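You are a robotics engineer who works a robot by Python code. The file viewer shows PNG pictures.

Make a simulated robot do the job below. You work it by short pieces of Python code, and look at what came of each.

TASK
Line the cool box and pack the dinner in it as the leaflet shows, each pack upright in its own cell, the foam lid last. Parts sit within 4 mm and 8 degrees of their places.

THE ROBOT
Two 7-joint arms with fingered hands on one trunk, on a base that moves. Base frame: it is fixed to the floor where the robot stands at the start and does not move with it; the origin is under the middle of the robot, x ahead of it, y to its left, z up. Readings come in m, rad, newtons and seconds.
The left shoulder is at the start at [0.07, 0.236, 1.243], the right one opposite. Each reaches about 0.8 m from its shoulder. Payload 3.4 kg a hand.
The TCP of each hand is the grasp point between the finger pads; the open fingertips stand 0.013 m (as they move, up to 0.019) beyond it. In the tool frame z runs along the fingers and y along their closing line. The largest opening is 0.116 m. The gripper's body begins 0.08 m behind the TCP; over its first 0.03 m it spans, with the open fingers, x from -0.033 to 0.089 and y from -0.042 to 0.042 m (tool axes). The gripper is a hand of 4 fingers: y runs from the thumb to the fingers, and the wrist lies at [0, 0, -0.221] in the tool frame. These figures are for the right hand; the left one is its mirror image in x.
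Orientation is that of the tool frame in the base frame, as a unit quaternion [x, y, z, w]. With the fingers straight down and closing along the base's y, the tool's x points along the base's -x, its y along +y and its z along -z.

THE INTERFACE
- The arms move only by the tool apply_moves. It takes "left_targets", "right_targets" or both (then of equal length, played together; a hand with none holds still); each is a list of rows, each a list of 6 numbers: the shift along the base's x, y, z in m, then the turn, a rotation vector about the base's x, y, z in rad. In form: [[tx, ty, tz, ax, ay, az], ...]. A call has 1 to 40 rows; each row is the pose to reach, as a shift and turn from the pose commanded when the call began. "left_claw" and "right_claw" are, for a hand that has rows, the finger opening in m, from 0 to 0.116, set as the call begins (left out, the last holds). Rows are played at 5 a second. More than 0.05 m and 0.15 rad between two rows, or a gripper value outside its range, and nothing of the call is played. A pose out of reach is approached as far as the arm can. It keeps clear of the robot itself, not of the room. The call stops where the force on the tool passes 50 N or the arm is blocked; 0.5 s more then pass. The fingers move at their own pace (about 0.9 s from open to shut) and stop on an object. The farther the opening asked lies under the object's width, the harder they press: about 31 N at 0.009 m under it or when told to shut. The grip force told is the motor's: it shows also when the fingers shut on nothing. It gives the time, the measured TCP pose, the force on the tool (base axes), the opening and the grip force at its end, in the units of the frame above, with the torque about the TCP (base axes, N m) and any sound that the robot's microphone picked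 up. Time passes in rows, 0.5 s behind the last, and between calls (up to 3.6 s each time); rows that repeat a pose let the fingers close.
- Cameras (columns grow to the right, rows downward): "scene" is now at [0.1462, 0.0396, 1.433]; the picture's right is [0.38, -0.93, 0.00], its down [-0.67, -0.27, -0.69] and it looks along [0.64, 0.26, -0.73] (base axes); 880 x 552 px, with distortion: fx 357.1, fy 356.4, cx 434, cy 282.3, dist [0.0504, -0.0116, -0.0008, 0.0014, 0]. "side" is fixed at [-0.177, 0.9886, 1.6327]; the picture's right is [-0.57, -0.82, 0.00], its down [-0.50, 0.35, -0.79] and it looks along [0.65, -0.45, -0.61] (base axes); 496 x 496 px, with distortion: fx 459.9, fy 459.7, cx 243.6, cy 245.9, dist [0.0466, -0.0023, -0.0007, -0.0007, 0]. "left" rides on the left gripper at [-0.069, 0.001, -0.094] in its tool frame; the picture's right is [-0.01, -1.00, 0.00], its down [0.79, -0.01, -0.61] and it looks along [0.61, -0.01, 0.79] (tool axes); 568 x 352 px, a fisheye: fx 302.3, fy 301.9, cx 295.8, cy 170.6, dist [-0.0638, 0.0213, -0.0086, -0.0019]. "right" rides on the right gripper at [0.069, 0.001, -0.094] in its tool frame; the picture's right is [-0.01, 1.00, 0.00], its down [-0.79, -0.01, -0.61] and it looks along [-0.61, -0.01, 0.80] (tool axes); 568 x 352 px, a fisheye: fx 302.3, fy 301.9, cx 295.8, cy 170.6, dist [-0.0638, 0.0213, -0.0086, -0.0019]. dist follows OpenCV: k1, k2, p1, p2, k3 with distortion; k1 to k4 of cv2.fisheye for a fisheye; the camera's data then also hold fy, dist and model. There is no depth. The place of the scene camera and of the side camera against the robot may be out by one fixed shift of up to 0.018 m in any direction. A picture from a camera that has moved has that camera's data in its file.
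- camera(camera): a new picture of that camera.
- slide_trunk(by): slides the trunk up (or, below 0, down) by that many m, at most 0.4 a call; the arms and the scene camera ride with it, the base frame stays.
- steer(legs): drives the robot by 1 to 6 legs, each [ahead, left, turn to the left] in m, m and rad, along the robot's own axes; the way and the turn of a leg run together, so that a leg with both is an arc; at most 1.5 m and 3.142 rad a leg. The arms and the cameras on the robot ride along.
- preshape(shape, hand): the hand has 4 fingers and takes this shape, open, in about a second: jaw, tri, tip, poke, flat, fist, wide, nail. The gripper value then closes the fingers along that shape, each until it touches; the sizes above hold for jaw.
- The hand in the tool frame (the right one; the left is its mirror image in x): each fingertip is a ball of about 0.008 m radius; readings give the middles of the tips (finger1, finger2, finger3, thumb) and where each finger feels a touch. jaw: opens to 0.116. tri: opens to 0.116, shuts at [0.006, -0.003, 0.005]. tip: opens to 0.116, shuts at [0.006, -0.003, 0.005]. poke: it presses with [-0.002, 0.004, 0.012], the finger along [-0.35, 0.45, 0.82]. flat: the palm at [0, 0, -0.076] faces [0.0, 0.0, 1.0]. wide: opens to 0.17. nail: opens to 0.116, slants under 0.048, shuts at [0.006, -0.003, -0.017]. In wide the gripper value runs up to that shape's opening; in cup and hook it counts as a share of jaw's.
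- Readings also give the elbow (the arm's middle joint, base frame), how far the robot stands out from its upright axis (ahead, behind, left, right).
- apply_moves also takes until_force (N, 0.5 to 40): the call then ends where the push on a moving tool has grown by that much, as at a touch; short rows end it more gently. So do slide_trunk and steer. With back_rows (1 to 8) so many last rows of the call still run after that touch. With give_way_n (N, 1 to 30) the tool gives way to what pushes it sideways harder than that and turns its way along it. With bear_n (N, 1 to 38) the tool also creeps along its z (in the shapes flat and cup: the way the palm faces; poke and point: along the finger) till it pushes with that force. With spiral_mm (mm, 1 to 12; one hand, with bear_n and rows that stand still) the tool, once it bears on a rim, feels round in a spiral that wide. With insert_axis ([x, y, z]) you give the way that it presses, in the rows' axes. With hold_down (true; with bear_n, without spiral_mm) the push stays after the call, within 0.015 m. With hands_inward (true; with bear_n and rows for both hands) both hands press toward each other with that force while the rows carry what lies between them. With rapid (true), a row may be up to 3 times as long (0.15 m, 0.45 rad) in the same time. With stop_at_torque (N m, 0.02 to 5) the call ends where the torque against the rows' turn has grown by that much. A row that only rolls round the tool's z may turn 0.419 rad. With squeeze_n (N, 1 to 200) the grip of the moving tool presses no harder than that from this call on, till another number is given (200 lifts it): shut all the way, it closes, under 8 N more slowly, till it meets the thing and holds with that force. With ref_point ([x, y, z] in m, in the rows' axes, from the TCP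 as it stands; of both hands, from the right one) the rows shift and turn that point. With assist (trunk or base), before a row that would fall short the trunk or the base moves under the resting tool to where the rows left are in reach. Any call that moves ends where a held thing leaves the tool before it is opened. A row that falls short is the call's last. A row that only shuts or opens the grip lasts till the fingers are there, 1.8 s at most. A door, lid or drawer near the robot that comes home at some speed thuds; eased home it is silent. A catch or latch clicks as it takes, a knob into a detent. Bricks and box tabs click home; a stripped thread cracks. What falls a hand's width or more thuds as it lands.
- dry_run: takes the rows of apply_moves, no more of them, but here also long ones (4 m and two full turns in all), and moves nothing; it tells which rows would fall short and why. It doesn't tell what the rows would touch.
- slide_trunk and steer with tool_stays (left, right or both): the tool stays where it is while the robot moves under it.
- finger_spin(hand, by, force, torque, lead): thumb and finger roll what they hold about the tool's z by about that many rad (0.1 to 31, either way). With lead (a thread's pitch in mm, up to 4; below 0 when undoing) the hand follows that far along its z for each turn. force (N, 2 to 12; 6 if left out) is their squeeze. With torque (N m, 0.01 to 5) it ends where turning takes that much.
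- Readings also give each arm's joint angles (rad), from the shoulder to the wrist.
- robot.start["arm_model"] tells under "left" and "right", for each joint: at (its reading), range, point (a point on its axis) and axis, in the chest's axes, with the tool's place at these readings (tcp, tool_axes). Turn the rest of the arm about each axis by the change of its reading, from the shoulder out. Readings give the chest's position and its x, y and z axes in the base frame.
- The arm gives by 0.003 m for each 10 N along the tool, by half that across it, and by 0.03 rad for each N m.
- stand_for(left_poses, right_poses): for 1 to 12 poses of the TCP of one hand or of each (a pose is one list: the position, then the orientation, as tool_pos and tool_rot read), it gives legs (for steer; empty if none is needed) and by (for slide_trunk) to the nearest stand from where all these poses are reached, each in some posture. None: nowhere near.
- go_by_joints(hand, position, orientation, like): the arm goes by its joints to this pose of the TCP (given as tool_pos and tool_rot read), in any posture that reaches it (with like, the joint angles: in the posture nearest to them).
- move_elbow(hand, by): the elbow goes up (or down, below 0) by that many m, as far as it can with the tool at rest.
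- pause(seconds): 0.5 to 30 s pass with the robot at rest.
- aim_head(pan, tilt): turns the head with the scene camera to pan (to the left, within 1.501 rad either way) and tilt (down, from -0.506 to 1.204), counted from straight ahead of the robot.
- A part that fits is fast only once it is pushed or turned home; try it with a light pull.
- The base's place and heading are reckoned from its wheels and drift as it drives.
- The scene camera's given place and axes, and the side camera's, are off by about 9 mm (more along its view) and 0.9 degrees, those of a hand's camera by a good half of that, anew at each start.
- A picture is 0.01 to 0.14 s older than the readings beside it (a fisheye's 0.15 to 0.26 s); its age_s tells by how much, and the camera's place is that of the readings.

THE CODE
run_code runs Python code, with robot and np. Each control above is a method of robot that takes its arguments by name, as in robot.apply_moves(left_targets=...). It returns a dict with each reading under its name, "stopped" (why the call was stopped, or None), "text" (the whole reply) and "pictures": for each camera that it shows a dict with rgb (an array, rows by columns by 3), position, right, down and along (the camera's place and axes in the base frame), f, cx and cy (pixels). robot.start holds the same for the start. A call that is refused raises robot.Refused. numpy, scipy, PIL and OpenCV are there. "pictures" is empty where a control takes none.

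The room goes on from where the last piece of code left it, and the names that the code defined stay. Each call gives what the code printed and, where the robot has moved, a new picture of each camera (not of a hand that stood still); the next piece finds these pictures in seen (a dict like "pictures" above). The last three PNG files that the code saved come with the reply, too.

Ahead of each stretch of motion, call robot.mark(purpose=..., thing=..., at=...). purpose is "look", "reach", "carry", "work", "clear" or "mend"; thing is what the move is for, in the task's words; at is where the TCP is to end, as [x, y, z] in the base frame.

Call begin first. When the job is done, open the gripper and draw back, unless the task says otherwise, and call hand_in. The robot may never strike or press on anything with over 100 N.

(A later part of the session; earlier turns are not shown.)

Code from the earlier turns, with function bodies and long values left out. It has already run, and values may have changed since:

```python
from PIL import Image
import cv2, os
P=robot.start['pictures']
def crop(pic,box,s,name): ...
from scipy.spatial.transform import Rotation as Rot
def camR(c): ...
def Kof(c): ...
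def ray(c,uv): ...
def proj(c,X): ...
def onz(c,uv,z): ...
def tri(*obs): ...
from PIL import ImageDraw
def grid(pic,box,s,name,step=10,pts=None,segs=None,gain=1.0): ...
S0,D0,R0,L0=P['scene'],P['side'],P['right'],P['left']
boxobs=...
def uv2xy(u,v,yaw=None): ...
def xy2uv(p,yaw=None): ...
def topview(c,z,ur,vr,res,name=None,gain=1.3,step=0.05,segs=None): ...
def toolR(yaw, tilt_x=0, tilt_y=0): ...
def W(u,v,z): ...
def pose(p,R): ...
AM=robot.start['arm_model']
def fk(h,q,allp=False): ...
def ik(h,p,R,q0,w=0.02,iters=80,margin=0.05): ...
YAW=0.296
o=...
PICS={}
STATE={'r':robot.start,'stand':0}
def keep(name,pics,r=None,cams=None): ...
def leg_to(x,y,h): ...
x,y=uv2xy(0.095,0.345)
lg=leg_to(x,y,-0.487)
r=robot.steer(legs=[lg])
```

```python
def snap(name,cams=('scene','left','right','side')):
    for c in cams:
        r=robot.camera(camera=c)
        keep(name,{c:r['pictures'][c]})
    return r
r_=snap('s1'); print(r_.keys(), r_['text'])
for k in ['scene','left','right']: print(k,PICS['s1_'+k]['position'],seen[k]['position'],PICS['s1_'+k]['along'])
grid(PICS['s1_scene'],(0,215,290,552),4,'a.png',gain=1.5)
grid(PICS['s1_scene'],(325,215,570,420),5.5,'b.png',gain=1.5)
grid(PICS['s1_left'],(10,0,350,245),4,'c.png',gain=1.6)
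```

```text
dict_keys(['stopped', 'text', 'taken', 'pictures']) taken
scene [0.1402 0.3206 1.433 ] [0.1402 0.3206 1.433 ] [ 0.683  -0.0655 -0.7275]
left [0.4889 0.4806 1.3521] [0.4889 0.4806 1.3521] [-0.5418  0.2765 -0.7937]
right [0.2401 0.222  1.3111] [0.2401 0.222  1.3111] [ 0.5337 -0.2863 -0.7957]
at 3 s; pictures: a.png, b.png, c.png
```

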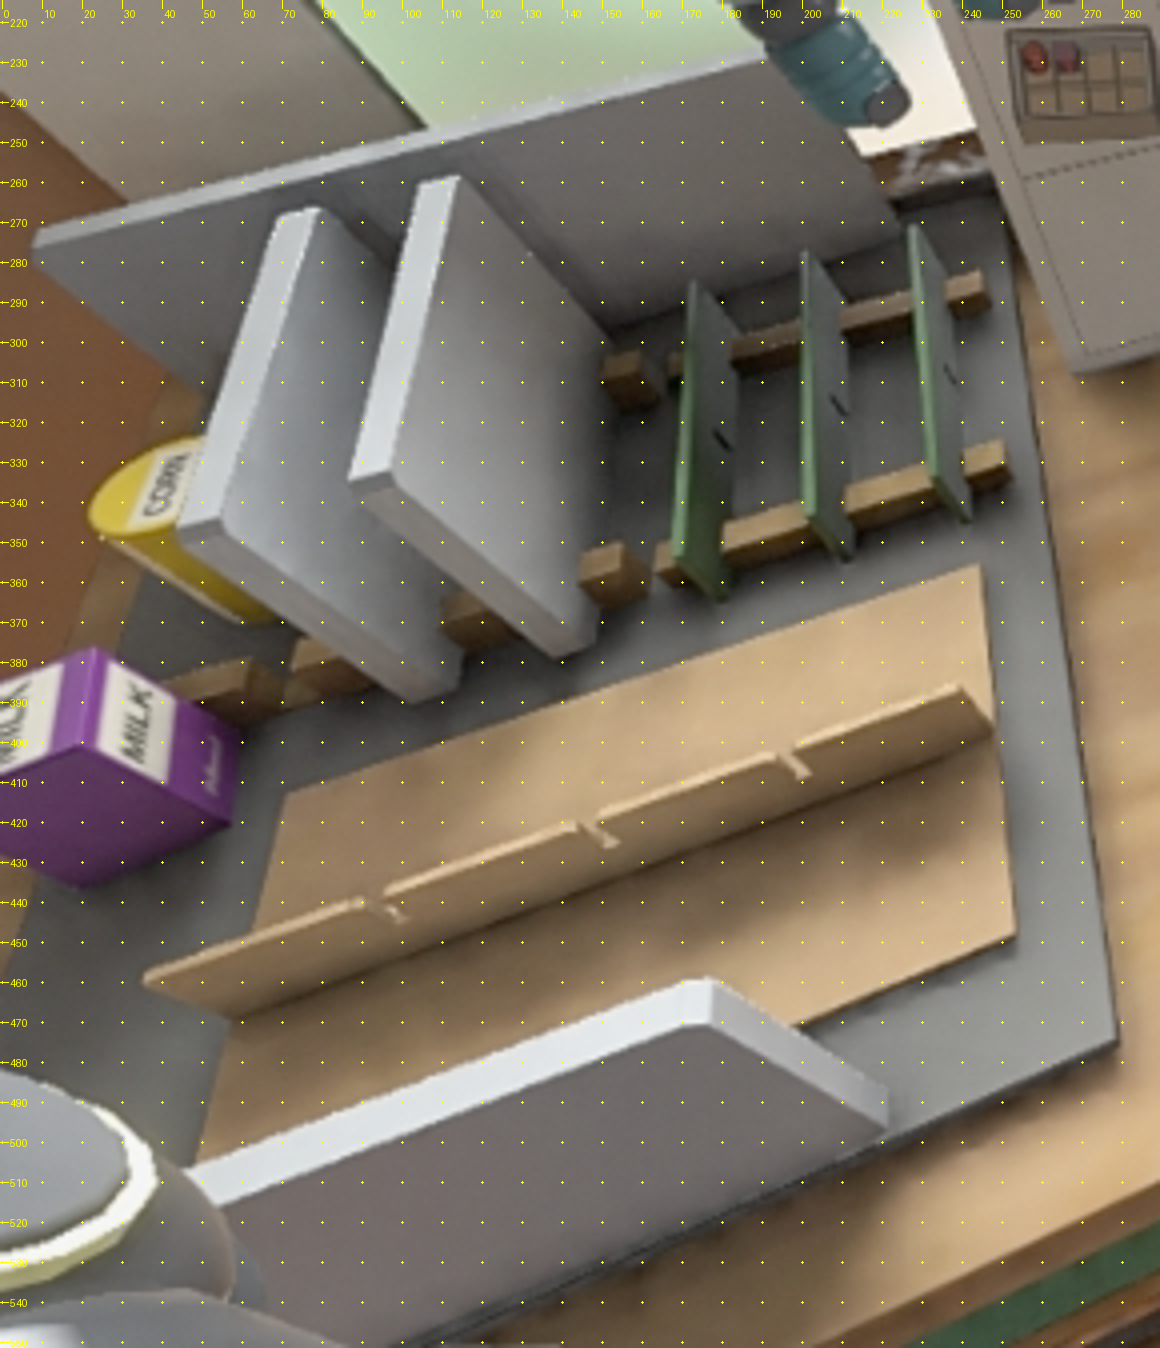

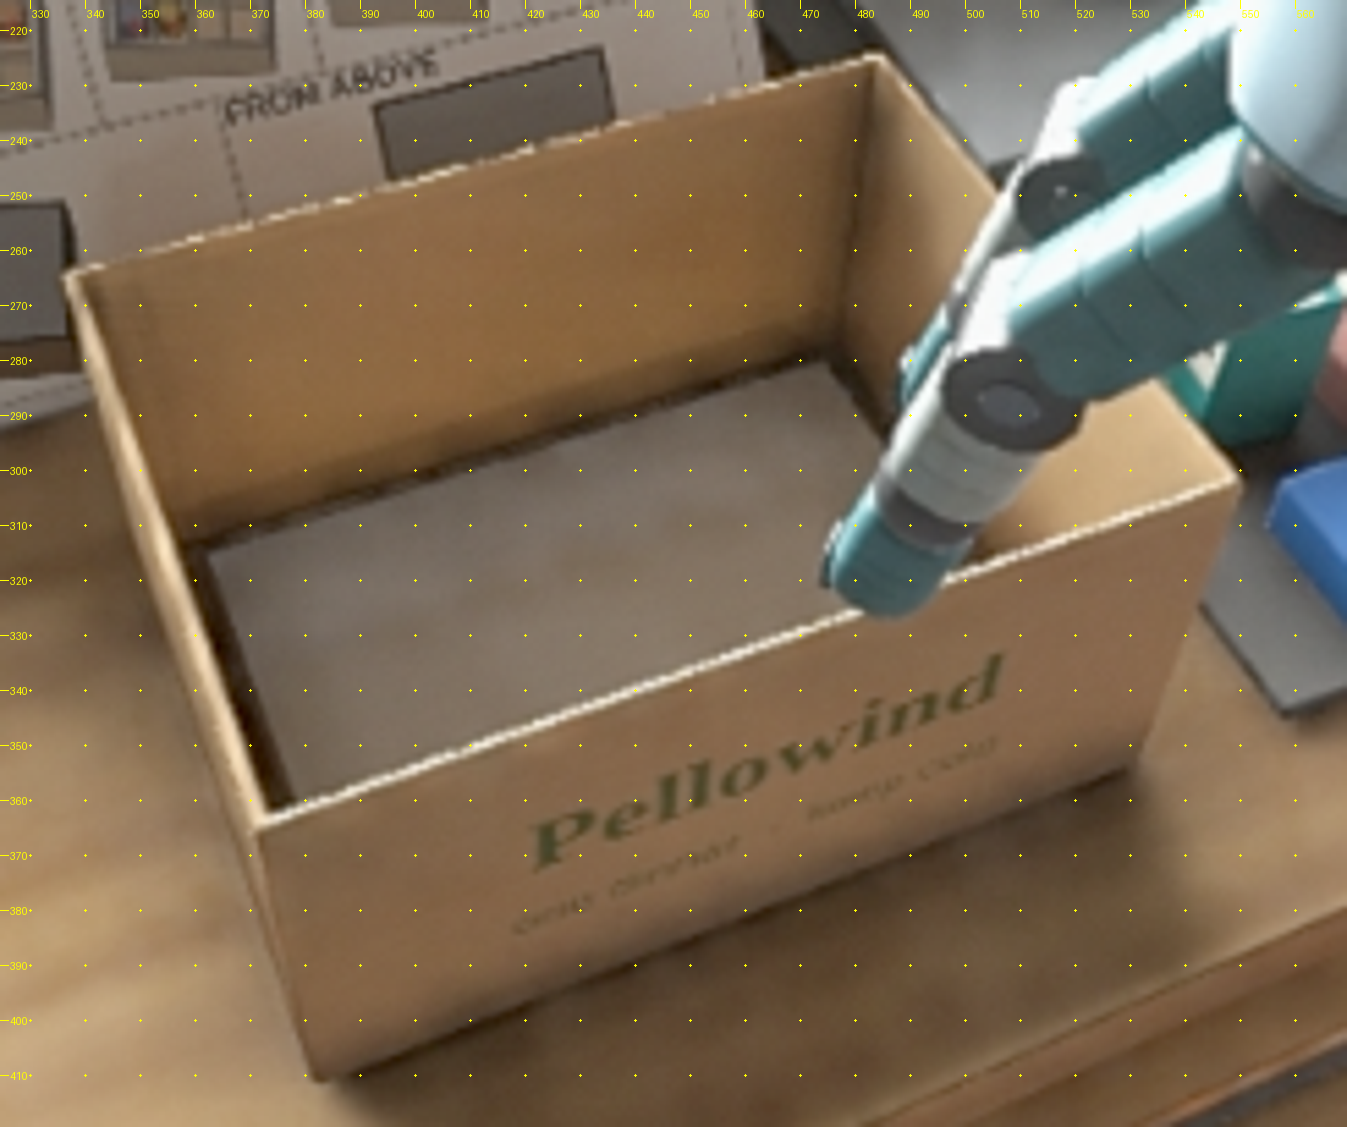

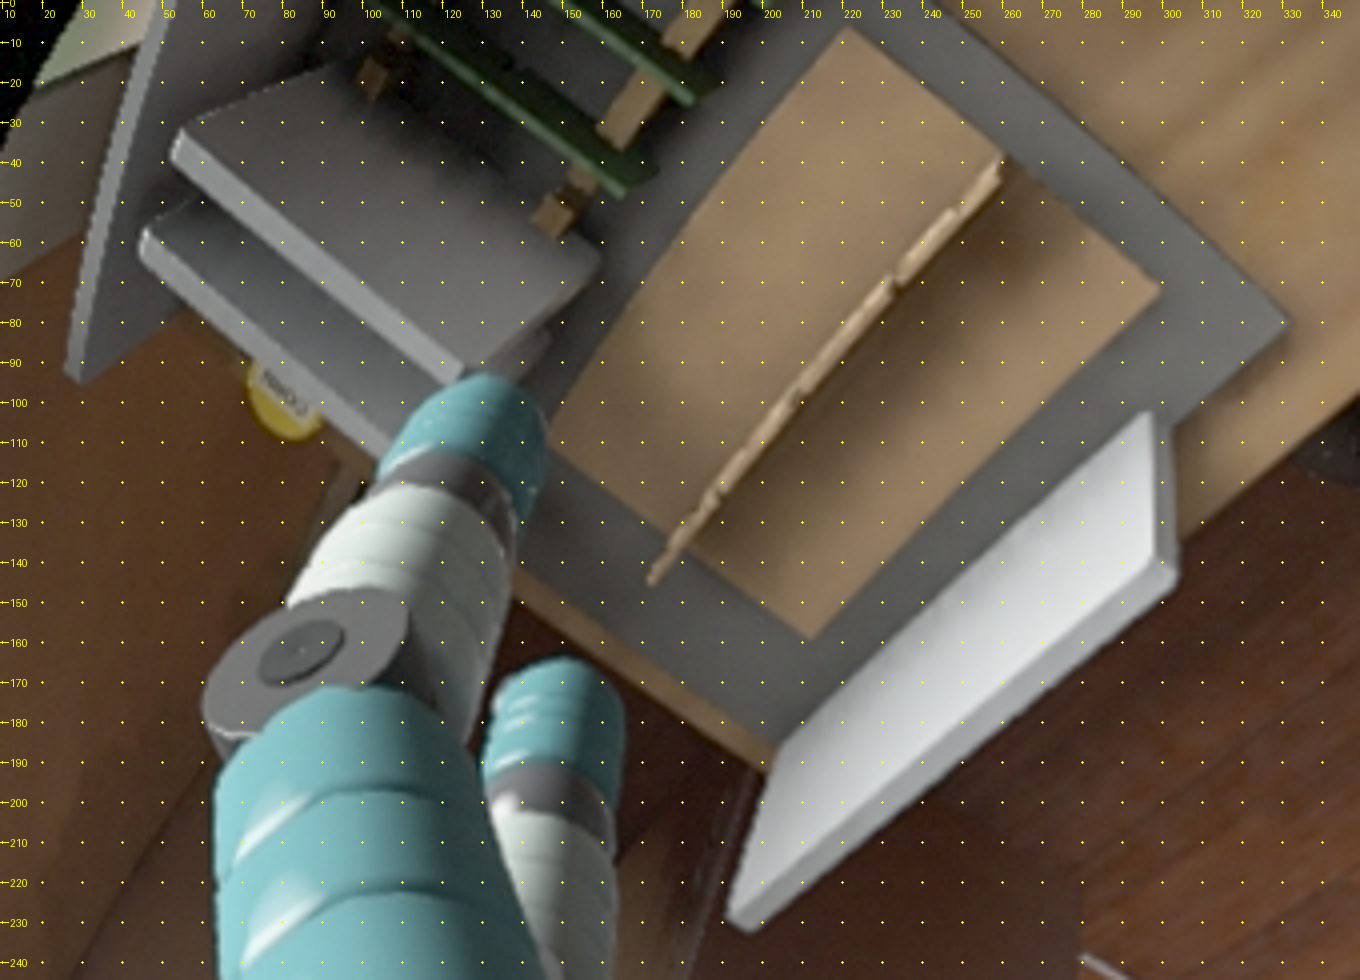

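```python
import scipy.sparse as sp
from scipy.ndimage import map_coordinates, gaussian_filter, gaussian_filter1d
RZ=lambda a:np.array([[np.cos(a),-np.sin(a),0],[np.sin(a),np.cos(a),0],[0,0,1.]])
def rv2m(v): return cv2.Rodrigues(np.array(v,float))[0]
PAR={}; PRI={}
def addp(n,v,s=None,mean=None):
    PAR[n]=float(v); PRI[n]=(float(v if mean is None else mean),s if s else 1.0)
for c,(st,sr) in {'scene':(0.008,0.012),'side':(0.012,0.012),'left':(0.004,0.007),'right':(0.004,0.007)}.items():
    for a in 'xyz': addp(f'{c}.t{a}',0,st); addp(f'{c}.r{a}',0,sr)
for a in 'xyz': addp(f'shift.{a}',0,0.009)
STREF={}
def addstand(k,prev=None,s=0.02):
    STREF[k]=np.array([*STATE['r']['robot x, y, heading'][:2],0.]) if k else np.zeros(3)
    for a in ['x','y','h']: addp(f'st{k}.{a}',PAR[f'st{prev}.{a}'] if prev is not None else 0,s)
addstand(0,s=1e-6); addstand(1)
def standT(k,p=None):
    # reported base frame -> table frame (u,v,z)
    p=p or PAR; Rh=RZ(p[f'st{k}.h']); t=STREF[k]-Rh@STREF[k]+np.array([p[f'st{k}.x'],p[f'st{k}.y'],0])
    Ry=RZ(-YAW); return Ry@Rh,Ry@t
def campose(nm,p=None):
    p=p or PAR; c=PICS[nm]; k=c['cam']
    if 'R' not in c: c['R']=camR(c)
    R=c['R']; t=np.array(c['position'])+R@np.array([p[f'{k}.t{a}'] for a in 'xyz'])
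    R=R@rv2m([p[f'{k}.r{a}'] for a in 'xyz'])
    if k in('scene','side'): t=t+np.array([p[f'shift.{a}'] for a in 'xyz'])
    if f'{nm}.rx' in p:
        t=t+R@np.array([p[f'{nm}.t{a}'] for a in 'xyz']); R=R@rv2m([p[f'{nm}.r{a}'] for a in 'xyz'])
    Rs,ts=standT(0 if k=='side' else c['stand'],p)
    return Rs@R,Rs@t+ts
def CAM(nm):
    R,t=campose(nm); d=dict(PICS[nm]); d.update(position=t,right=R[:,0],down=R[:,1],along=R[:,2]); return d
def locray(nm,uv):
    c=PICS[nm]; return ray(dict(c,right=[1,0,0],down=[0,1,0],along=[0,0,1]),uv)
# objects: name -> dims (su,sv,h) param names, z0 param
OBJ={}
def addobj(n,u,v,yaw,dims,z0='ztray',kind='cub'):
    addp(n+'.u',u); addp(n+'.v',v); addp(n+'.yaw',yaw); OBJ[n]=dict(dims=dims,z0=z0,kind=kind)
def val(x,p): return x(p) if callable(x) else (p[x] if isinstance(x,str) else x)
def oframe(n,p=None):
    p=p or PAR; o=OBJ[n]
    if 'frame' in o: return o['frame'](p)
    R=RZ(p[n+'.yaw'])
    if n+'.rx' in p: R=R@rv2m([p[n+'.rx'],p[n+'.ry'],0])
    return R,np.array([p[n+'.u'],p[n+'.v'],val(o['z0'],p)])
def odims(n,p=None):
    p=p or PAR; return np.array([val(x,p) for x in OBJ[n]['dims']])
def opt_(n,c,p=None,off=(0,0,0)):
    R,t=oframe(n,p); d=odims(n,p)
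    return t+R@(np.array(c)*d*[.5,.5,1]+off)
for n,v,s in [('zt',0.897,.03),('dtray',0.003,.002),('box.W',.197,.02),('box.L',.265,.02),('box.H',.137,.02),('lin.t',.012,.003),('long.L',.256,.02),('lin.H',.12,.02),('short.L',.162,.02),
  ('sh.W',.158,.02),('sh.L',.229,.02),('sh.t',.003,.001),('rib.H',.035,.01),('rib.t',.004,.001),('fl.W',.165,.02),('fl.L',.233,.02),('fl.H',.015,.005),('div.L',.158,.02),('div.H',.035,.01),('div.t',.004,.001),
  ('trL.W',.46,.05),('trL.L',.335,.05),('lf.L',.415,.05),('lf.H',.30,.05),('wall',.003,.001)]: addp(n,v,s)
ztray=lambda p:p['zt']+p['dtray']
addobj('box',.567,.11,0,('box.W','box.L','box.H'),'zt')
OBJ['floor']=dict(dims=('fl.W','fl.L','fl.H'),frame=lambda p:oframe('box',p),kind='cub')
addobj('long1',.445,.58,0,('lin.t','long.L','lin.H'),ztray)
addobj('long2',.855,.575,.07,('lin.t','long.L','lin.H'),ztray)
addobj('short1',.742,.61,0,('short.L','lin.t','lin.H'),ztray)
addobj('short2',.742,.565,0,('short.L','lin.t','lin.H'),ztray)
addobj('shelf',.56,.535,.02,('sh.W','sh.L','sh.t'),ztray)
OBJ['rib']=dict(dims=('rib.t','sh.L',lambda p:p['rib.H']+p['sh.t']),frame=lambda p:oframe('shelf',p),kind='cub')
for i,v in enumerate([.505,.462,.42]): addobj(f'div{i+1}',.755,v,0,('div.L','div.t','div.H'),ztray)
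addobj('trL',.665,.555,.015,('trL.W','trL.L','dtray'),'zt')
addobj('leaf',.74,.172,0,(0.0,'lf.L','lf.H'),lambda p:p['lf.z']); addp('lf.z',.9,.02); addp('leaf.rx',0,1e-4); addp('leaf.ry',.52,.2)
OBS=[]
def addpt(nm,n,c,uv,s=0.7,off=(0,0,0)):
    OBS.append(dict(t='pt',pic=nm,obj=n,c=c,off=off,d=locray(nm,uv),s=s,uv=uv))
def resid(o,p,cache):
    nm=o['pic']
    if nm not in cache: cache[nm]=campose(nm,p)
    R,t=cache[nm]; f=PICS[nm]['f']
    if o['t']=='pt':
        x=(opt_(o['obj'],o['c'],p,o['off'])-t)@R; x/=np.linalg.norm(x)
        return np.cross(x,o['d'])*f/o['s']
    if o['t']=='edge':
        a=(opt_(o['obj'],o['c'],p,o['off'])-t)@R; b=(opt_(o['obj'],o['c2'],p,o['off2'])-t)@R
        n=np.cross(a,b); n/=np.linalg.norm(n); return o['d']@n*f/o['s']
    if o['t']=='fn': return o['fn'](p,R,t)*f/o['s']
class Rec(dict):
    def __init__(s,d): dict.__init__(s,d); s.used=set()
    def __getitem__(s,k): s.used.add(k); return dict.__getitem__(s,k)
def solve(free=None,obs=None,iters=12,c=2.0,verbose=True):
    obs=OBS if obs is None else obs
    for o in obs:
        rp=Rec(PAR); resid(o,rp,{}); o['dep']=rp.used
    names=sorted(set().union(*[o['dep'] for o in obs]))
    if free is not None: names=[n for n in names if free(n)]
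    ix={n:i for i,n in enumerate(names)}; N=len(names)
    bydep={n:[i for i,o in enumerate(obs) if n in o['dep']] for n in names}
    for it in range(iters):
        cache={}; r0=[resid(o,PAR,cache) for o in obs]; st=np.cumsum([0]+[len(a) for a in r0]); r=np.concatenate(r0)
        J=np.zeros((len(r),N))
        for n in names:
            v=PAR[n]; PAR[n]=v+1e-6; ch={} if n.split('.')[0] in PICS or n.split('.')[0] in('scene','side','left','right','shift') or (n[:2]=='st' and n[2].isdigit()) else cache
            for i in bydep[n]: J[st[i]:st[i+1],ix[n]]=(resid(obs[i],PAR,ch)-r0[i])/1e-6
            PAR[n]=v
        w=1/(1+(r/c)**2) if it>1 or iters<6 else np.minimum(1,3*c/np.maximum(np.abs(r),1e-9))
        pm=np.array([PRI[n][0] for n in names]); ps=np.array([PRI[n][1] for n in names]); x=np.array([PAR[n] for n in names])
        H=J.T@(J*w[:,None])+np.diag(1/ps**2); g=J.T@(w*r)+(x-pm)/ps**2
        dx=-np.linalg.solve(H,g)
        for n,d in zip(names,dx): PAR[n]+=d
        if np.abs(dx).max()<2e-6 and it>2: break
    sd=np.sqrt(np.diag(np.linalg.inv(H))); global SD; SD=dict(zip(names,sd))
    cache={}
    for o in obs: o['res']=resid(o,PAR,cache)*o['s']
    if verbose:
        for nm in sorted(set(o['pic'] for o in obs)):
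            a=np.concatenate([o['res'] for o in obs if o['pic']==nm]); print(nm,len(a),'rms %.2f med %.2f'%(np.sqrt((a**2).mean()),np.median(np.abs(a))),end=' | ')
        print()
def show(*pre):
    for q in pre: print(q+':',' '.join('%s=%.4f(%.1f)'%(n[len(q):],PAR[n],1000*SD.get(n,np.nan)) for n in PAR if n.startswith(q)))
# corner codes: (su,sv,top) su=-1 front, sv=+1 left
K={'FLt':(-1,1,1),'FRt':(-1,-1,1),'BLt':(1,1,1),'BRt':(1,-1,1),'FLb':(-1,1,0),'FRb':(-1,-1,0),'BLb':(1,1,0),'BRb':(1,-1,0)}
def pts(nm,n,s=0.7,**kw):
    for k,uv in kw.items(): addpt(nm,n,K[k],uv,s)
for k,o in boxobs.items():
    for nm,(c,uv) in zip(['s0_scene','s0_side','s0_right'],o): addpt(nm,'box',K[k],uv)
pts('s1_scene','box',FLt=(370.8,365.3),FRt=(550,301.8),BLt=(336.3,264.3),BRt=(484.3,224.3),FLb=(382,411),FRb=(530.5,354))
pts('s1_scene','floor',BLt=(362,314.5),BRt=(474.3,279.8))
pts('s0_scene','floor',BLt=(335.7,270.7),BRt=(449.3,278))
pts('s0_side','floor',BRt=(314,207))
pts('s1_scene','shelf',BRt=(244,355.3),FRt=(253,447.3),BLt=(70.5,412.8))
pts('s1_left','shelf',BRt=(221.5,6),FRt=(299.5,71.8),FLt=(211.8,159.3))
pts('s0_scene','shelf',BRt=(239,268.5),BLt=(126,262),FRt=(199.3,332))
pts('s0_side','shelf',BRt=(219,291.5),BLt=(144.5,357))
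for nm,a,b in [('s0_scene',(212.5,284.5),(84.5,278)),('s0_side',(247.5,294.5),(172.5,364.5)),('s1_scene',(239.5,386.3),(35.3,459)),('s1_left',(260,38.5),(172,145))]:
    addpt(nm,'rib',(0,-1,1),a,1); addpt(nm,'rib',(0,1,1),b,1)
pts('s0_scene','long1',1,FRt=(117.5,311.5),BRt=(122,305)); pts('s0_side','long1',1,FRt=(288.5,305),BRt=(283,301.5),BLt=(188.5,395),FLt=(194,399.5))
pts('s1_scene','long1',1,FRt=(177,470),BRt=(177.5,458.8)); pts('s1_left','long1',1,FRt=(304,142.5),BRt=(297.5,138),BLt=(191,228),FLt=(196.5,232.5))
pts('s0_scene','long2',1.5,FRt=(254.5,162.5)); pts('s0_side','long2',1.5,FRt=(138.5,223),BLt=(43,283),FLt=(47.5,284)); pts('s1_scene','long2',1.5,FLt=(7.5,276.5),BLt=(8,272)); pts('s1_left','long2',1.5,BLt=(25.5,92),FLt=(30,95))
pts('s0_scene','short2',1.5,FLt=(139.5,209),BRt=(190.5,166.5)); pts('s0_side','short2',1.5,FLt=(158.5,285),BRt=(109.5,252)); pts('s1_scene','short2',1.5,FLt=(86.5,334.5),FRt=(97.5,333),BRt=(114,258),BLt=(104.5,259.5))
pts('s0_scene','short1',1.5,FLt=(114.5,208)); pts('s0_side','short1',1.5,FLt=(140.5,297.5),BRt=(91.5,262.5)); pts('s1_scene','short1',1.5,FLt=(44,347),FRt=(54,345.5),BRt=(78.5,266),BLt=(68.5,268))
for n,a,b in [('div1',(168.7,353.5),(173,285)),('div2',(201.3,342.5),(200.7,277)),('div3',(233,335),(227.3,270.5))]:
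    addpt('s1_scene',n,(-1,0,1),a,1); addpt('s1_scene',n,(1,0,1),b,1)
addpt('s0_side','div3',(-1,0,1),(210,277),1); addpt('s0_side','div3',(1,0,1),(159,250.5),1); addpt('s0_side','div2',(-1,0,1),(196.5,288),1); addpt('s0_side','div1',(-1,0,1),(182.5,299.5),1)
addpt('s1_left','div1',(-1,0,1),(165,47.5),1);addpt('s1_left','div2',(-1,0,1),(182,24.5),1)
pts('s0_scene','trL',1,FRt=(202,358)); pts('s0_side','trL',1,FRt=(303.3,327.5),FLt=(200,448)); pts('s1_scene','trL',1,FRt=(278.3,474.5)); pts('s1_left','trL',1,FRt=(332,80))
pts('s0_scene','leaf',1,FLt=(266,91.5),FRt=(478,101),FLb=(280,242)); pts('s0_side','leaf',1,FLt=(144,152),FRt=(257,100),FLb=(200,267)); pts('s1_scene','leaf',1,FLb=(267.5,308),FRt=(442.5,102.5))
solve()
show('scene.','side.','left.','right.','shift.','st1.','zt','dtray','box.','fl.','lin.','long','short','sh','rib','div','lf','leaf')
for o in OBS:
    if np.linalg.norm(o['res'])>1.5: print(o['pic'],o['obj'],o['c'],o['res'])
```

```text
s0_right 18 rms 0.30 med 0.12 | s0_scene 69 rms 0.29 med 0.15 | s0_side 93 rms 0.46 med 0.20 | s1_left 42 rms 0.82 med 0.15 | s1_scene 102 rms 0.29 med 0.16 | 
scene.: tx=0.0032(5.8) rx=-0.0059(3.2) ty=-0.0007(5.5) ry=0.0086(3.9) tz=0.0017(5.4) rz=-0.0055(3.6)
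side.: tx=-0.0077(7.6) rx=-0.0028(4.1) ty=0.0022(6.8) ry=0.0013(4.8) tz=-0.0011(8.6) rz=-0.0019(3.9)
left.: tx=0.0021(3.3) rx=0.0019(4.9) ty=0.0004(3.2) ry=0.0040(5.5) tz=0.0027(3.1) rz=0.0008(4.6)
right.: tx=0.0018(3.4) rx=-0.0038(4.4) ty=0.0022(3.2) ry=0.0072(4.9) tz=-0.0014(3.1) rz=0.0065(4.3)
shift.: x=0.0093(5.8) y=-0.0043(5.7) z=-0.0015(5.9)
st1.: x=-0.0011(3.0) y=0.0056(4.1) h=-0.0021(2.3)
zt: =0.8926(5.6)
dtray: =0.0058(1.4)
box.: W=0.1983(2.3) L=0.2685(2.9) H=0.1381(1.7) u=0.5766(4.4) v=0.1074(3.6) yaw=0.0058(4.8)
fl.: W=0.1622(4.2) L=0.2311(3.0) H=0.0182(2.2)
lin.: t=0.0118(0.9) H=0.1179(1.8)
long: .L=0.2588(3.0) 1.u=0.4519(4.3) 1.v=0.5883(6.7) 1.yaw=0.0011(6.6) 2.u=0.8660(7.3) 2.v=0.5782(7.2) 2.yaw=0.1089(17.5)
short: .L=0.1590(2.9) 1.u=0.7544(6.4) 1.v=0.6179(7.4) 1.yaw=0.0243(18.7) 2.u=0.7557(6.3) 2.v=0.5720(7.0) 2.yaw=0.0235(17.7)
sh: ift.x=0.0093(5.8) ift.y=-0.0043(5.7) ift.z=-0.0015(5.9) ort.L=0.1590(2.9) .W=0.1600(1.9) .L=0.2316(2.6) .t=0.0039(0.9) ort1.u=0.7544(6.4) ort1.v=0.6179(7.4) ort1.yaw=0.0243(18.7) ort2.u=0.7557(6.3) ort2.v=0.5720(7.0) ort2.yaw=0.0235(17.7) elf.u=0.5700(4.7) elf.v=0.5379(6.4) elf.yaw=0.0265(5.4)
rib: .H=0.0359(1.4) .t=0.0040(1.0)
div: .L=0.1600(2.7) .H=0.0381(1.7) .t=0.0040(1.0) 1.u=0.7547(6.2) 1.v=0.5210(6.6) 1.yaw=0.0271(18.3) 2.u=0.7564(6.1) 2.v=0.4759(6.2) 2.yaw=0.0249(17.6) 3.u=0.7555(6.1) 3.v=0.4304(5.8) 3.yaw=0.0272(15.9)
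lf: .L=0.4201(5.1) .H=0.3028(3.8) .z=0.8944(6.0)
leaf: .u=0.7521(6.5) .v=0.1716(4.4) .yaw=-0.0001(10.2) .rx=-0.0000(0.1) .ry=0.5156(15.0)
s0_side box (-1, -1, 0) [-1.296   0.7412  0.3934]
s0_side floor (1, -1, 1) [ 0.4448 -1.6175 -0.2047]
s1_left rib (0, -1, 1) [4.7328 1.1898 1.1789]
s0_side long2 (-1, -1, 1) [-1.6282 -0.3872 -0.3902]
at 3 s; pictures: none, as the robot has not moved
```

```python
from scipy.spatial.transform import Slerp
def meas(h,r=None):
    r=r or STATE['r']; return np.array(r[h+'_tool_pos'],float),Rot.from_quat(r[h+'_tool_rot'])
CMD={}
def resync(*hs):
    for h in hs or ('left','right'): CMD[h]=meas(h)
resync()
def T2B(p,R=None):
    Rs,ts=standT(STATE['stand']); q=Rs.T@(np.array(p,float)-ts)
    return q if R is None else (q,Rot.from_matrix(Rs.T)*R)
def B2T(p,R=None,k=None):
    Rs,ts=standT(STATE['stand'] if k is None else k); q=Rs@np.array(p,float)+ts
    return q if R is None else (q,Rot.from_matrix(Rs)*R)
def tool(h):
    p,R=B2T(*meas(h)); return p,R
def ypr(R):
    m=R.as_matrix(); return np.r_[np.arctan2(-m[0,1],m[1,1]),m[0,2],m[1,2]]
def densepath(wps,blend=0.03):
    # wps: list of (p,R); piecewise linear with rounded corners; returns dense p, rotvec(rel. to first)
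    R0=wps[0][1]; X=[]
    for p,R in wps:
        rv=(R*R0.inv()).as_rotvec()
        if X and np.linalg.norm(rv)>1e-6:
            alt=rv*(1-2*np.pi/np.linalg.norm(rv))
            if np.linalg.norm(alt-X[-1][3:]*3)<np.linalg.norm(rv-X[-1][3:]*3): rv=alt
        X.append(np.r_[p,rv/3.])
    X=np.array(X); X=X[np.r_[True,np.linalg.norm(np.diff(X,axis=0),axis=1)>1e-7]]
    if len(X)==1: return np.repeat(X,2,0)
    out=[X[0]]; bl=np.broadcast_to(blend,(max(len(wps)-2,0),)) if np.ndim(blend)==0 or len(X)==len(wps) else np.full(len(X),np.min(blend))
    for i in range(1,len(X)-1):
        a=X[i-1]-X[i]; b=X[i+1]-X[i]; la,lb=np.linalg.norm(a),np.linalg.norm(b)
        A=X[i]+a/la*min(bl[i-1],la*(.5 if i>1 else .95)); B=X[i]+b/lb*min(bl[i-1],lb*(.5 if i<len(X)-2 else .95))
        for t in np.linspace(0,1,15): out.append((1-t)**2*A+2*t*(1-t)*X[i]+t*t*B)
    out.append(X[-1]); return np.array(out)
def mkrows(h,wps,v=0.044,n=None,blend=0.04,acc=0.018,end=None):
    p0,R0=CMD[h]; D=densepath([(p0,R0)]+wps,blend); d=np.diff(D,axis=0)
    s=np.r_[0,np.cumsum(np.maximum(np.linalg.norm(d[:,:3],axis=1),np.linalg.norm(d[:,3:],axis=1))+1e-12)]; L=s[-1]
    e=end or acc
    def prof(n): i=np.arange(n); return np.minimum(np.minimum((i+.8)*acc,(n-i-.4)*e),v)
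    m=1
    while prof(m).sum()<L: m+=1
    m=max(m,n or 0); st=prof(m); c=np.cumsum(st)/st.sum()*L
    Y=np.array([np.interp(c,s,D[:,j]) for j in range(6)]).T
    return np.c_[Y[:,:3]-p0,Y[:,3:]*3]
LOG=[]
def brief(r,hs=('left','right')):
    s='t=%.1f stopped=%s'%(r['clock'],r['stopped'])
    for h in hs:
        p,R=tool(h); s+='\n %s uvz=%s ypr=%s F=%s M=%s open=%.4f grip=%.1f q=%s'%(h,p,ypr(R),r[h+'_ft_force'],r[h+'_moment'],r[h+'_opening'],r[h+'_grip_force'],np.round(r[h+'_joint angles'],2))
    ex=[l for l in r['text'].split('\n') if not any(l.startswith(a) for a in('clock','left_tool','right_tool','left_ft_force:','right_ft_force:','left_moment:','right_moment:','left_open','right_open','left_grip','right_grip','left_shape','right_shape','left_fingertips','right_fingertips','left_joint','right_joint','left_elbow','right_elbow','trunk travel','robot x','stands out','chest','head pan'))]
    print(s,'\n chest z %.4f'%r['chest position'][2],'|',' ; '.join(ex))
def move(left=None,right=None,lclaw=None,rclaw=None,dry=False,v=0.044,blend=0.04,hold=0,acc=0.018,end=None,n=None,quiet=False,**kw):
    # waypoints in the table frame
    G={h:[T2B(p,R) for p,R in w] for h,w in(('left',left),('right',right)) if w is not None}
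    n=max([len(mkrows(h,w,v,n,blend,acc,end)) for h,w in G.items()]); a={}
    for h,w in G.items():
        rows=mkrows(h,w,v,n,blend,acc,end); rows=np.r_[rows,np.repeat(rows[-1:],hold,0)]; a[h+'_targets']=np.round(rows,5).tolist()
    if dry:
        r=robot.dry_run(**a); print(n,'rows:',r['text']); return r
    if lclaw is not None: a['left_claw']=lclaw
    if rclaw is not None: a['right_claw']=rclaw
    r=robot.apply_moves(**a,**kw); STATE['r']=r; LOG.append((a,kw,r['text']))
    for h,w in G.items():
        p,R=meas(h)
        if r['stopped'] or kw.get('bear_n') or kw.get('give_way_n') or kw.get('assist') or np.linalg.norm(p-w[-1][0])>0.006: CMD[h]=(p,R)
        else: CMD[h]=w[-1]
    if not quiet: brief(r,list(G))
    return r
def mark(purpose,thing,p): robot.mark(purpose=purpose,thing=thing,at=[round(float(a),4) for a in T2B(p)])
def robotT(x,y,z,yaw):
    X,Y,H=STATE['r']['robot x, y, heading']
    return B2T(np.array([X,Y,0])+RZ(H)@[x,y,z],toolR(H+yaw))
print(tool('left')[0],ypr(tool('left')[1]))
yl=PAR['long2.yaw']
LW=[(np.array([0.76,0.55,1.16]),toolR(yl+np.pi/2-0.45)),(np.array([0.864,0.572,1.085]),toolR(yl+np.pi/2))]
RW=[robotT(0.41,-0.35,1.08,np.pi/2)]
RW=[robotT(0.38,-0.2,1.17,0.9)]+RW
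print(RW[0][0],RW[1][0])
move(left=LW,right=RW,dry=True,blend=0.1)
move(left=LW+[(np.array([0.866,0.572,1.005]),toolR(yl+np.pi/2))],dry=True)
```

```text
[0.5596 0.3693 1.2583] [-0.7769  0.      0.    ]
[ 0.2265 -0.0617  1.17  ] [ 0.1425 -0.1896  1.08  ]
21 rows: every row is in reach
left fingertips at the last pose, as now bent (base frame): [[0.59, 0.787, 1.081], [0.605, 0.752, 1.081], [0.726, 0.804, 1.081], [0.711, 0.839, 1.081]]
right fingertips at the last pose, as now bent (base frame): [[0.125, -0.131, 1.075], [0.143, -0.097, 1.075], [0.26, -0.158, 1.075], [0.242, -0.192, 1.075]]
23 rows: every row is in reach
left fingertips at the last pose, as now bent (base frame): [[0.592, 0.787, 1.001], [0.607, 0.752, 1.001], [0.728, 0.804, 1.001], [0.713, 0.839, 1.001]]
at 3 s; pictures: scene, side
```

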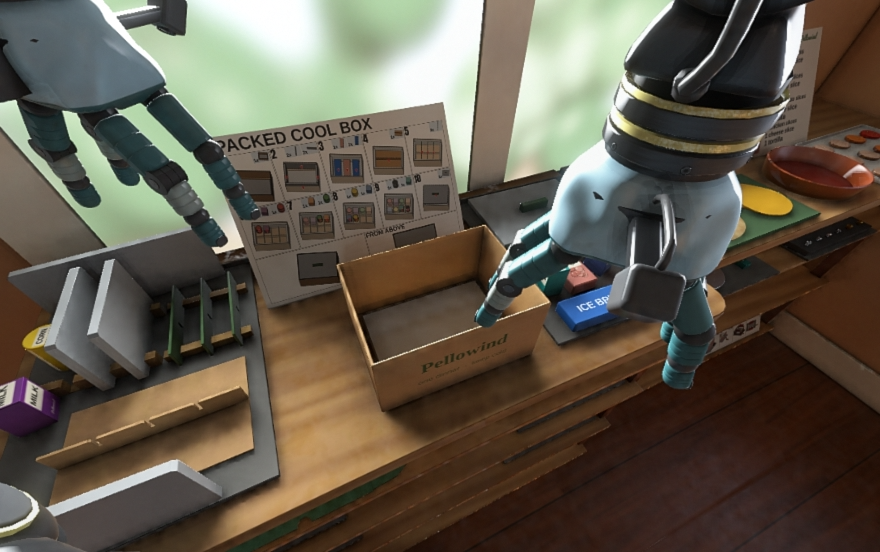

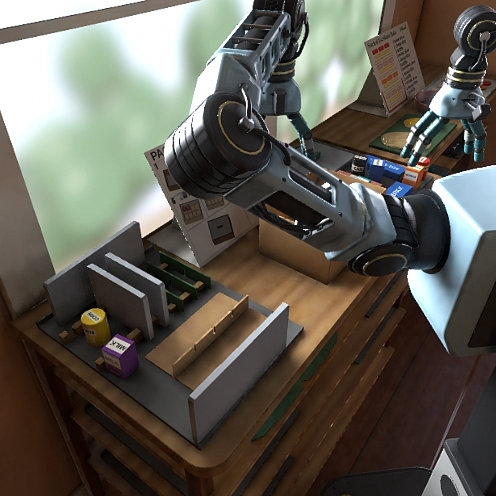

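```python
mark('reach','long foam liner',LW[-1][0])
r=move(left=LW,right=RW,blend=0.1,lclaw=0.036)
snap('a1')
print(r['left_fingertips'])
grid(PICS['a1_left'],(0,0,568,352),2.5,'a.png',step=20,gain=1.5)
```

```text
t=8.9 stopped=None
 left uvz=[0.8629 0.5722 1.0849] ypr=[ 1.6814 -0.0033 -0.0054] F=[-0.5, -0.2, 0.4] M=[0.01, 0.0, -0.03] open=0.0355 grip=0.1 q=[-0.69  2.06  0.02  0.69 -0.77  1.45  0.14]
 right uvz=[ 0.1426 -0.1909  1.0807] ypr=[0.7886 0.0058 0.0015] F=[-0.6, 0.8, 0.1] M=[0.02, 0.01, -0.03] open=0.1160 grip=0.0 q=[ 2.17  1.38 -2.03  2.   -1.42  1.64  0.61] 
 chest z 1.2436 | left joints allow a turn about the tool's z of: [3.142, -2.967] ; right joints allow a turn about the tool's z of: [2.269, -3.491]
[[-0.0185, 0.0268, 0.0045], [0.0191, 0.0259, 0.004], [0.0194, -0.0256, 0.0049], [-0.02, -0.026, 0.005]]
at 9 s; pictures: scene, right, left, side, a.png
```

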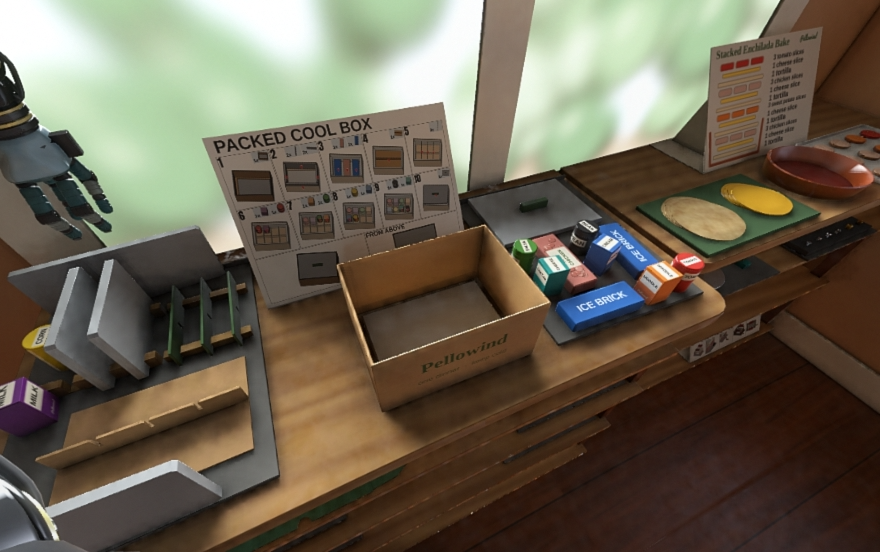

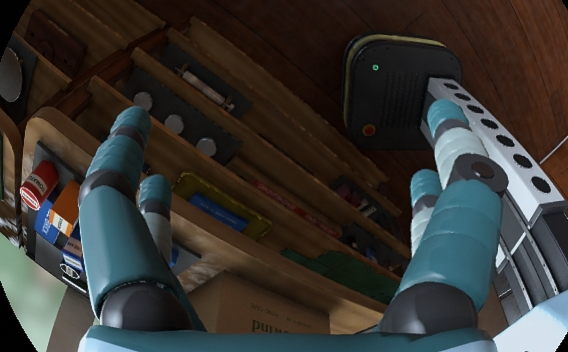

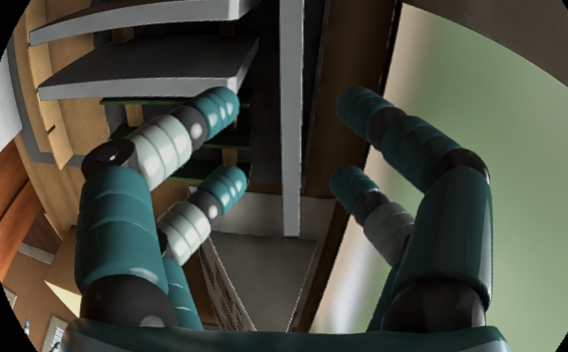

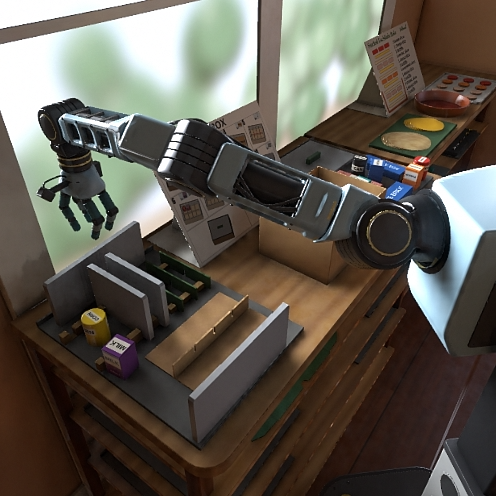

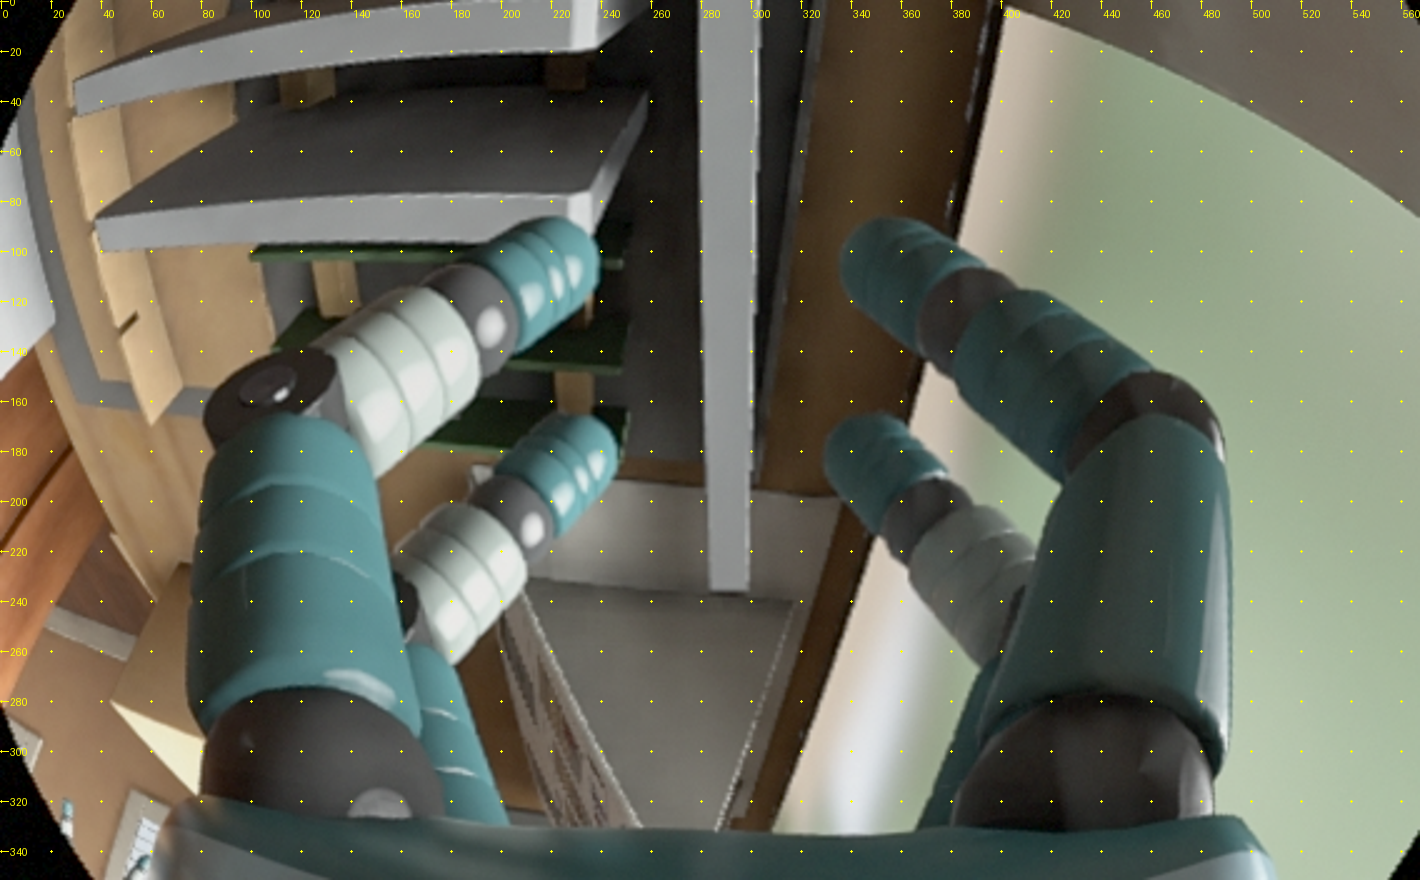

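```python
def toolpose(nm,h=None):
    c=PICS[nm]; h=h or c['cam']; return B2T(*meas(h,c['r']),k=c['stand'])
def planeview(c,O,ex,ey,xr,yr,res,name=None,gain=1.4,step=0.01,segs=None,ret=False):
    xs=np.arange(xr[0],xr[1],res); ys=np.arange(yr[0],yr[1],res); Xg,Yg=np.meshgrid(xs,ys)
    X=np.array(O)+Xg[...,None]*np.array(ex)+Yg[...,None]*np.array(ey)
    p=proj(c,X.reshape(-1,3)).reshape(Xg.shape+(2,)).astype(np.float32)
    a=cv2.remap(c['rgb'],p[...,0],p[...,1],cv2.INTER_CUBIC)
    if ret: return a
    a=(255*(a/255.)**(1/gain)).astype(np.uint8); im=Image.fromarray(a); d=ImageDraw.Draw(im)
    if step:
      for x in np.arange(np.ceil(xr[0]/step)*step,xr[1],step):
        d.text(((x-xr[0])/res-8,2),'%d'%round(x*1000),fill=(255,255,0))
        for y in np.arange(np.ceil(yr[0]/step)*step,yr[1],step):
            a_,b_=(x-xr[0])/res,(y-yr[0])/res; d.point([(a_,b_),(a_+1,b_),(a_,b_+1),(a_-1,b_),(a_,b_-1)],fill=(255,255,0))
      for y in np.arange(np.ceil(yr[0]/step)*step,yr[1],step): d.text((2,(y-yr[0])/res-5),'%d'%round(y*1000),fill=(255,255,0))
    if segs is not None:
        for sg in segs: d.line([((q[0]-xr[0])/res,(q[1]-yr[0])/res) for q in sg],fill=(255,0,255))
    if name: im.save(name)
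    return im
for nm,f in [('a1_left','a.png'),('s1_left','b.png')]:
    p,R=toolpose(nm); m=R.as_matrix()
    planeview(CAM(nm),p-0.019*m[:,0],m[:,1],m[:,2],(-0.09,0.09),(-0.09,0.03),0.00015,f)
```

```text
at 9 s; pictures: a.png, b.png
```

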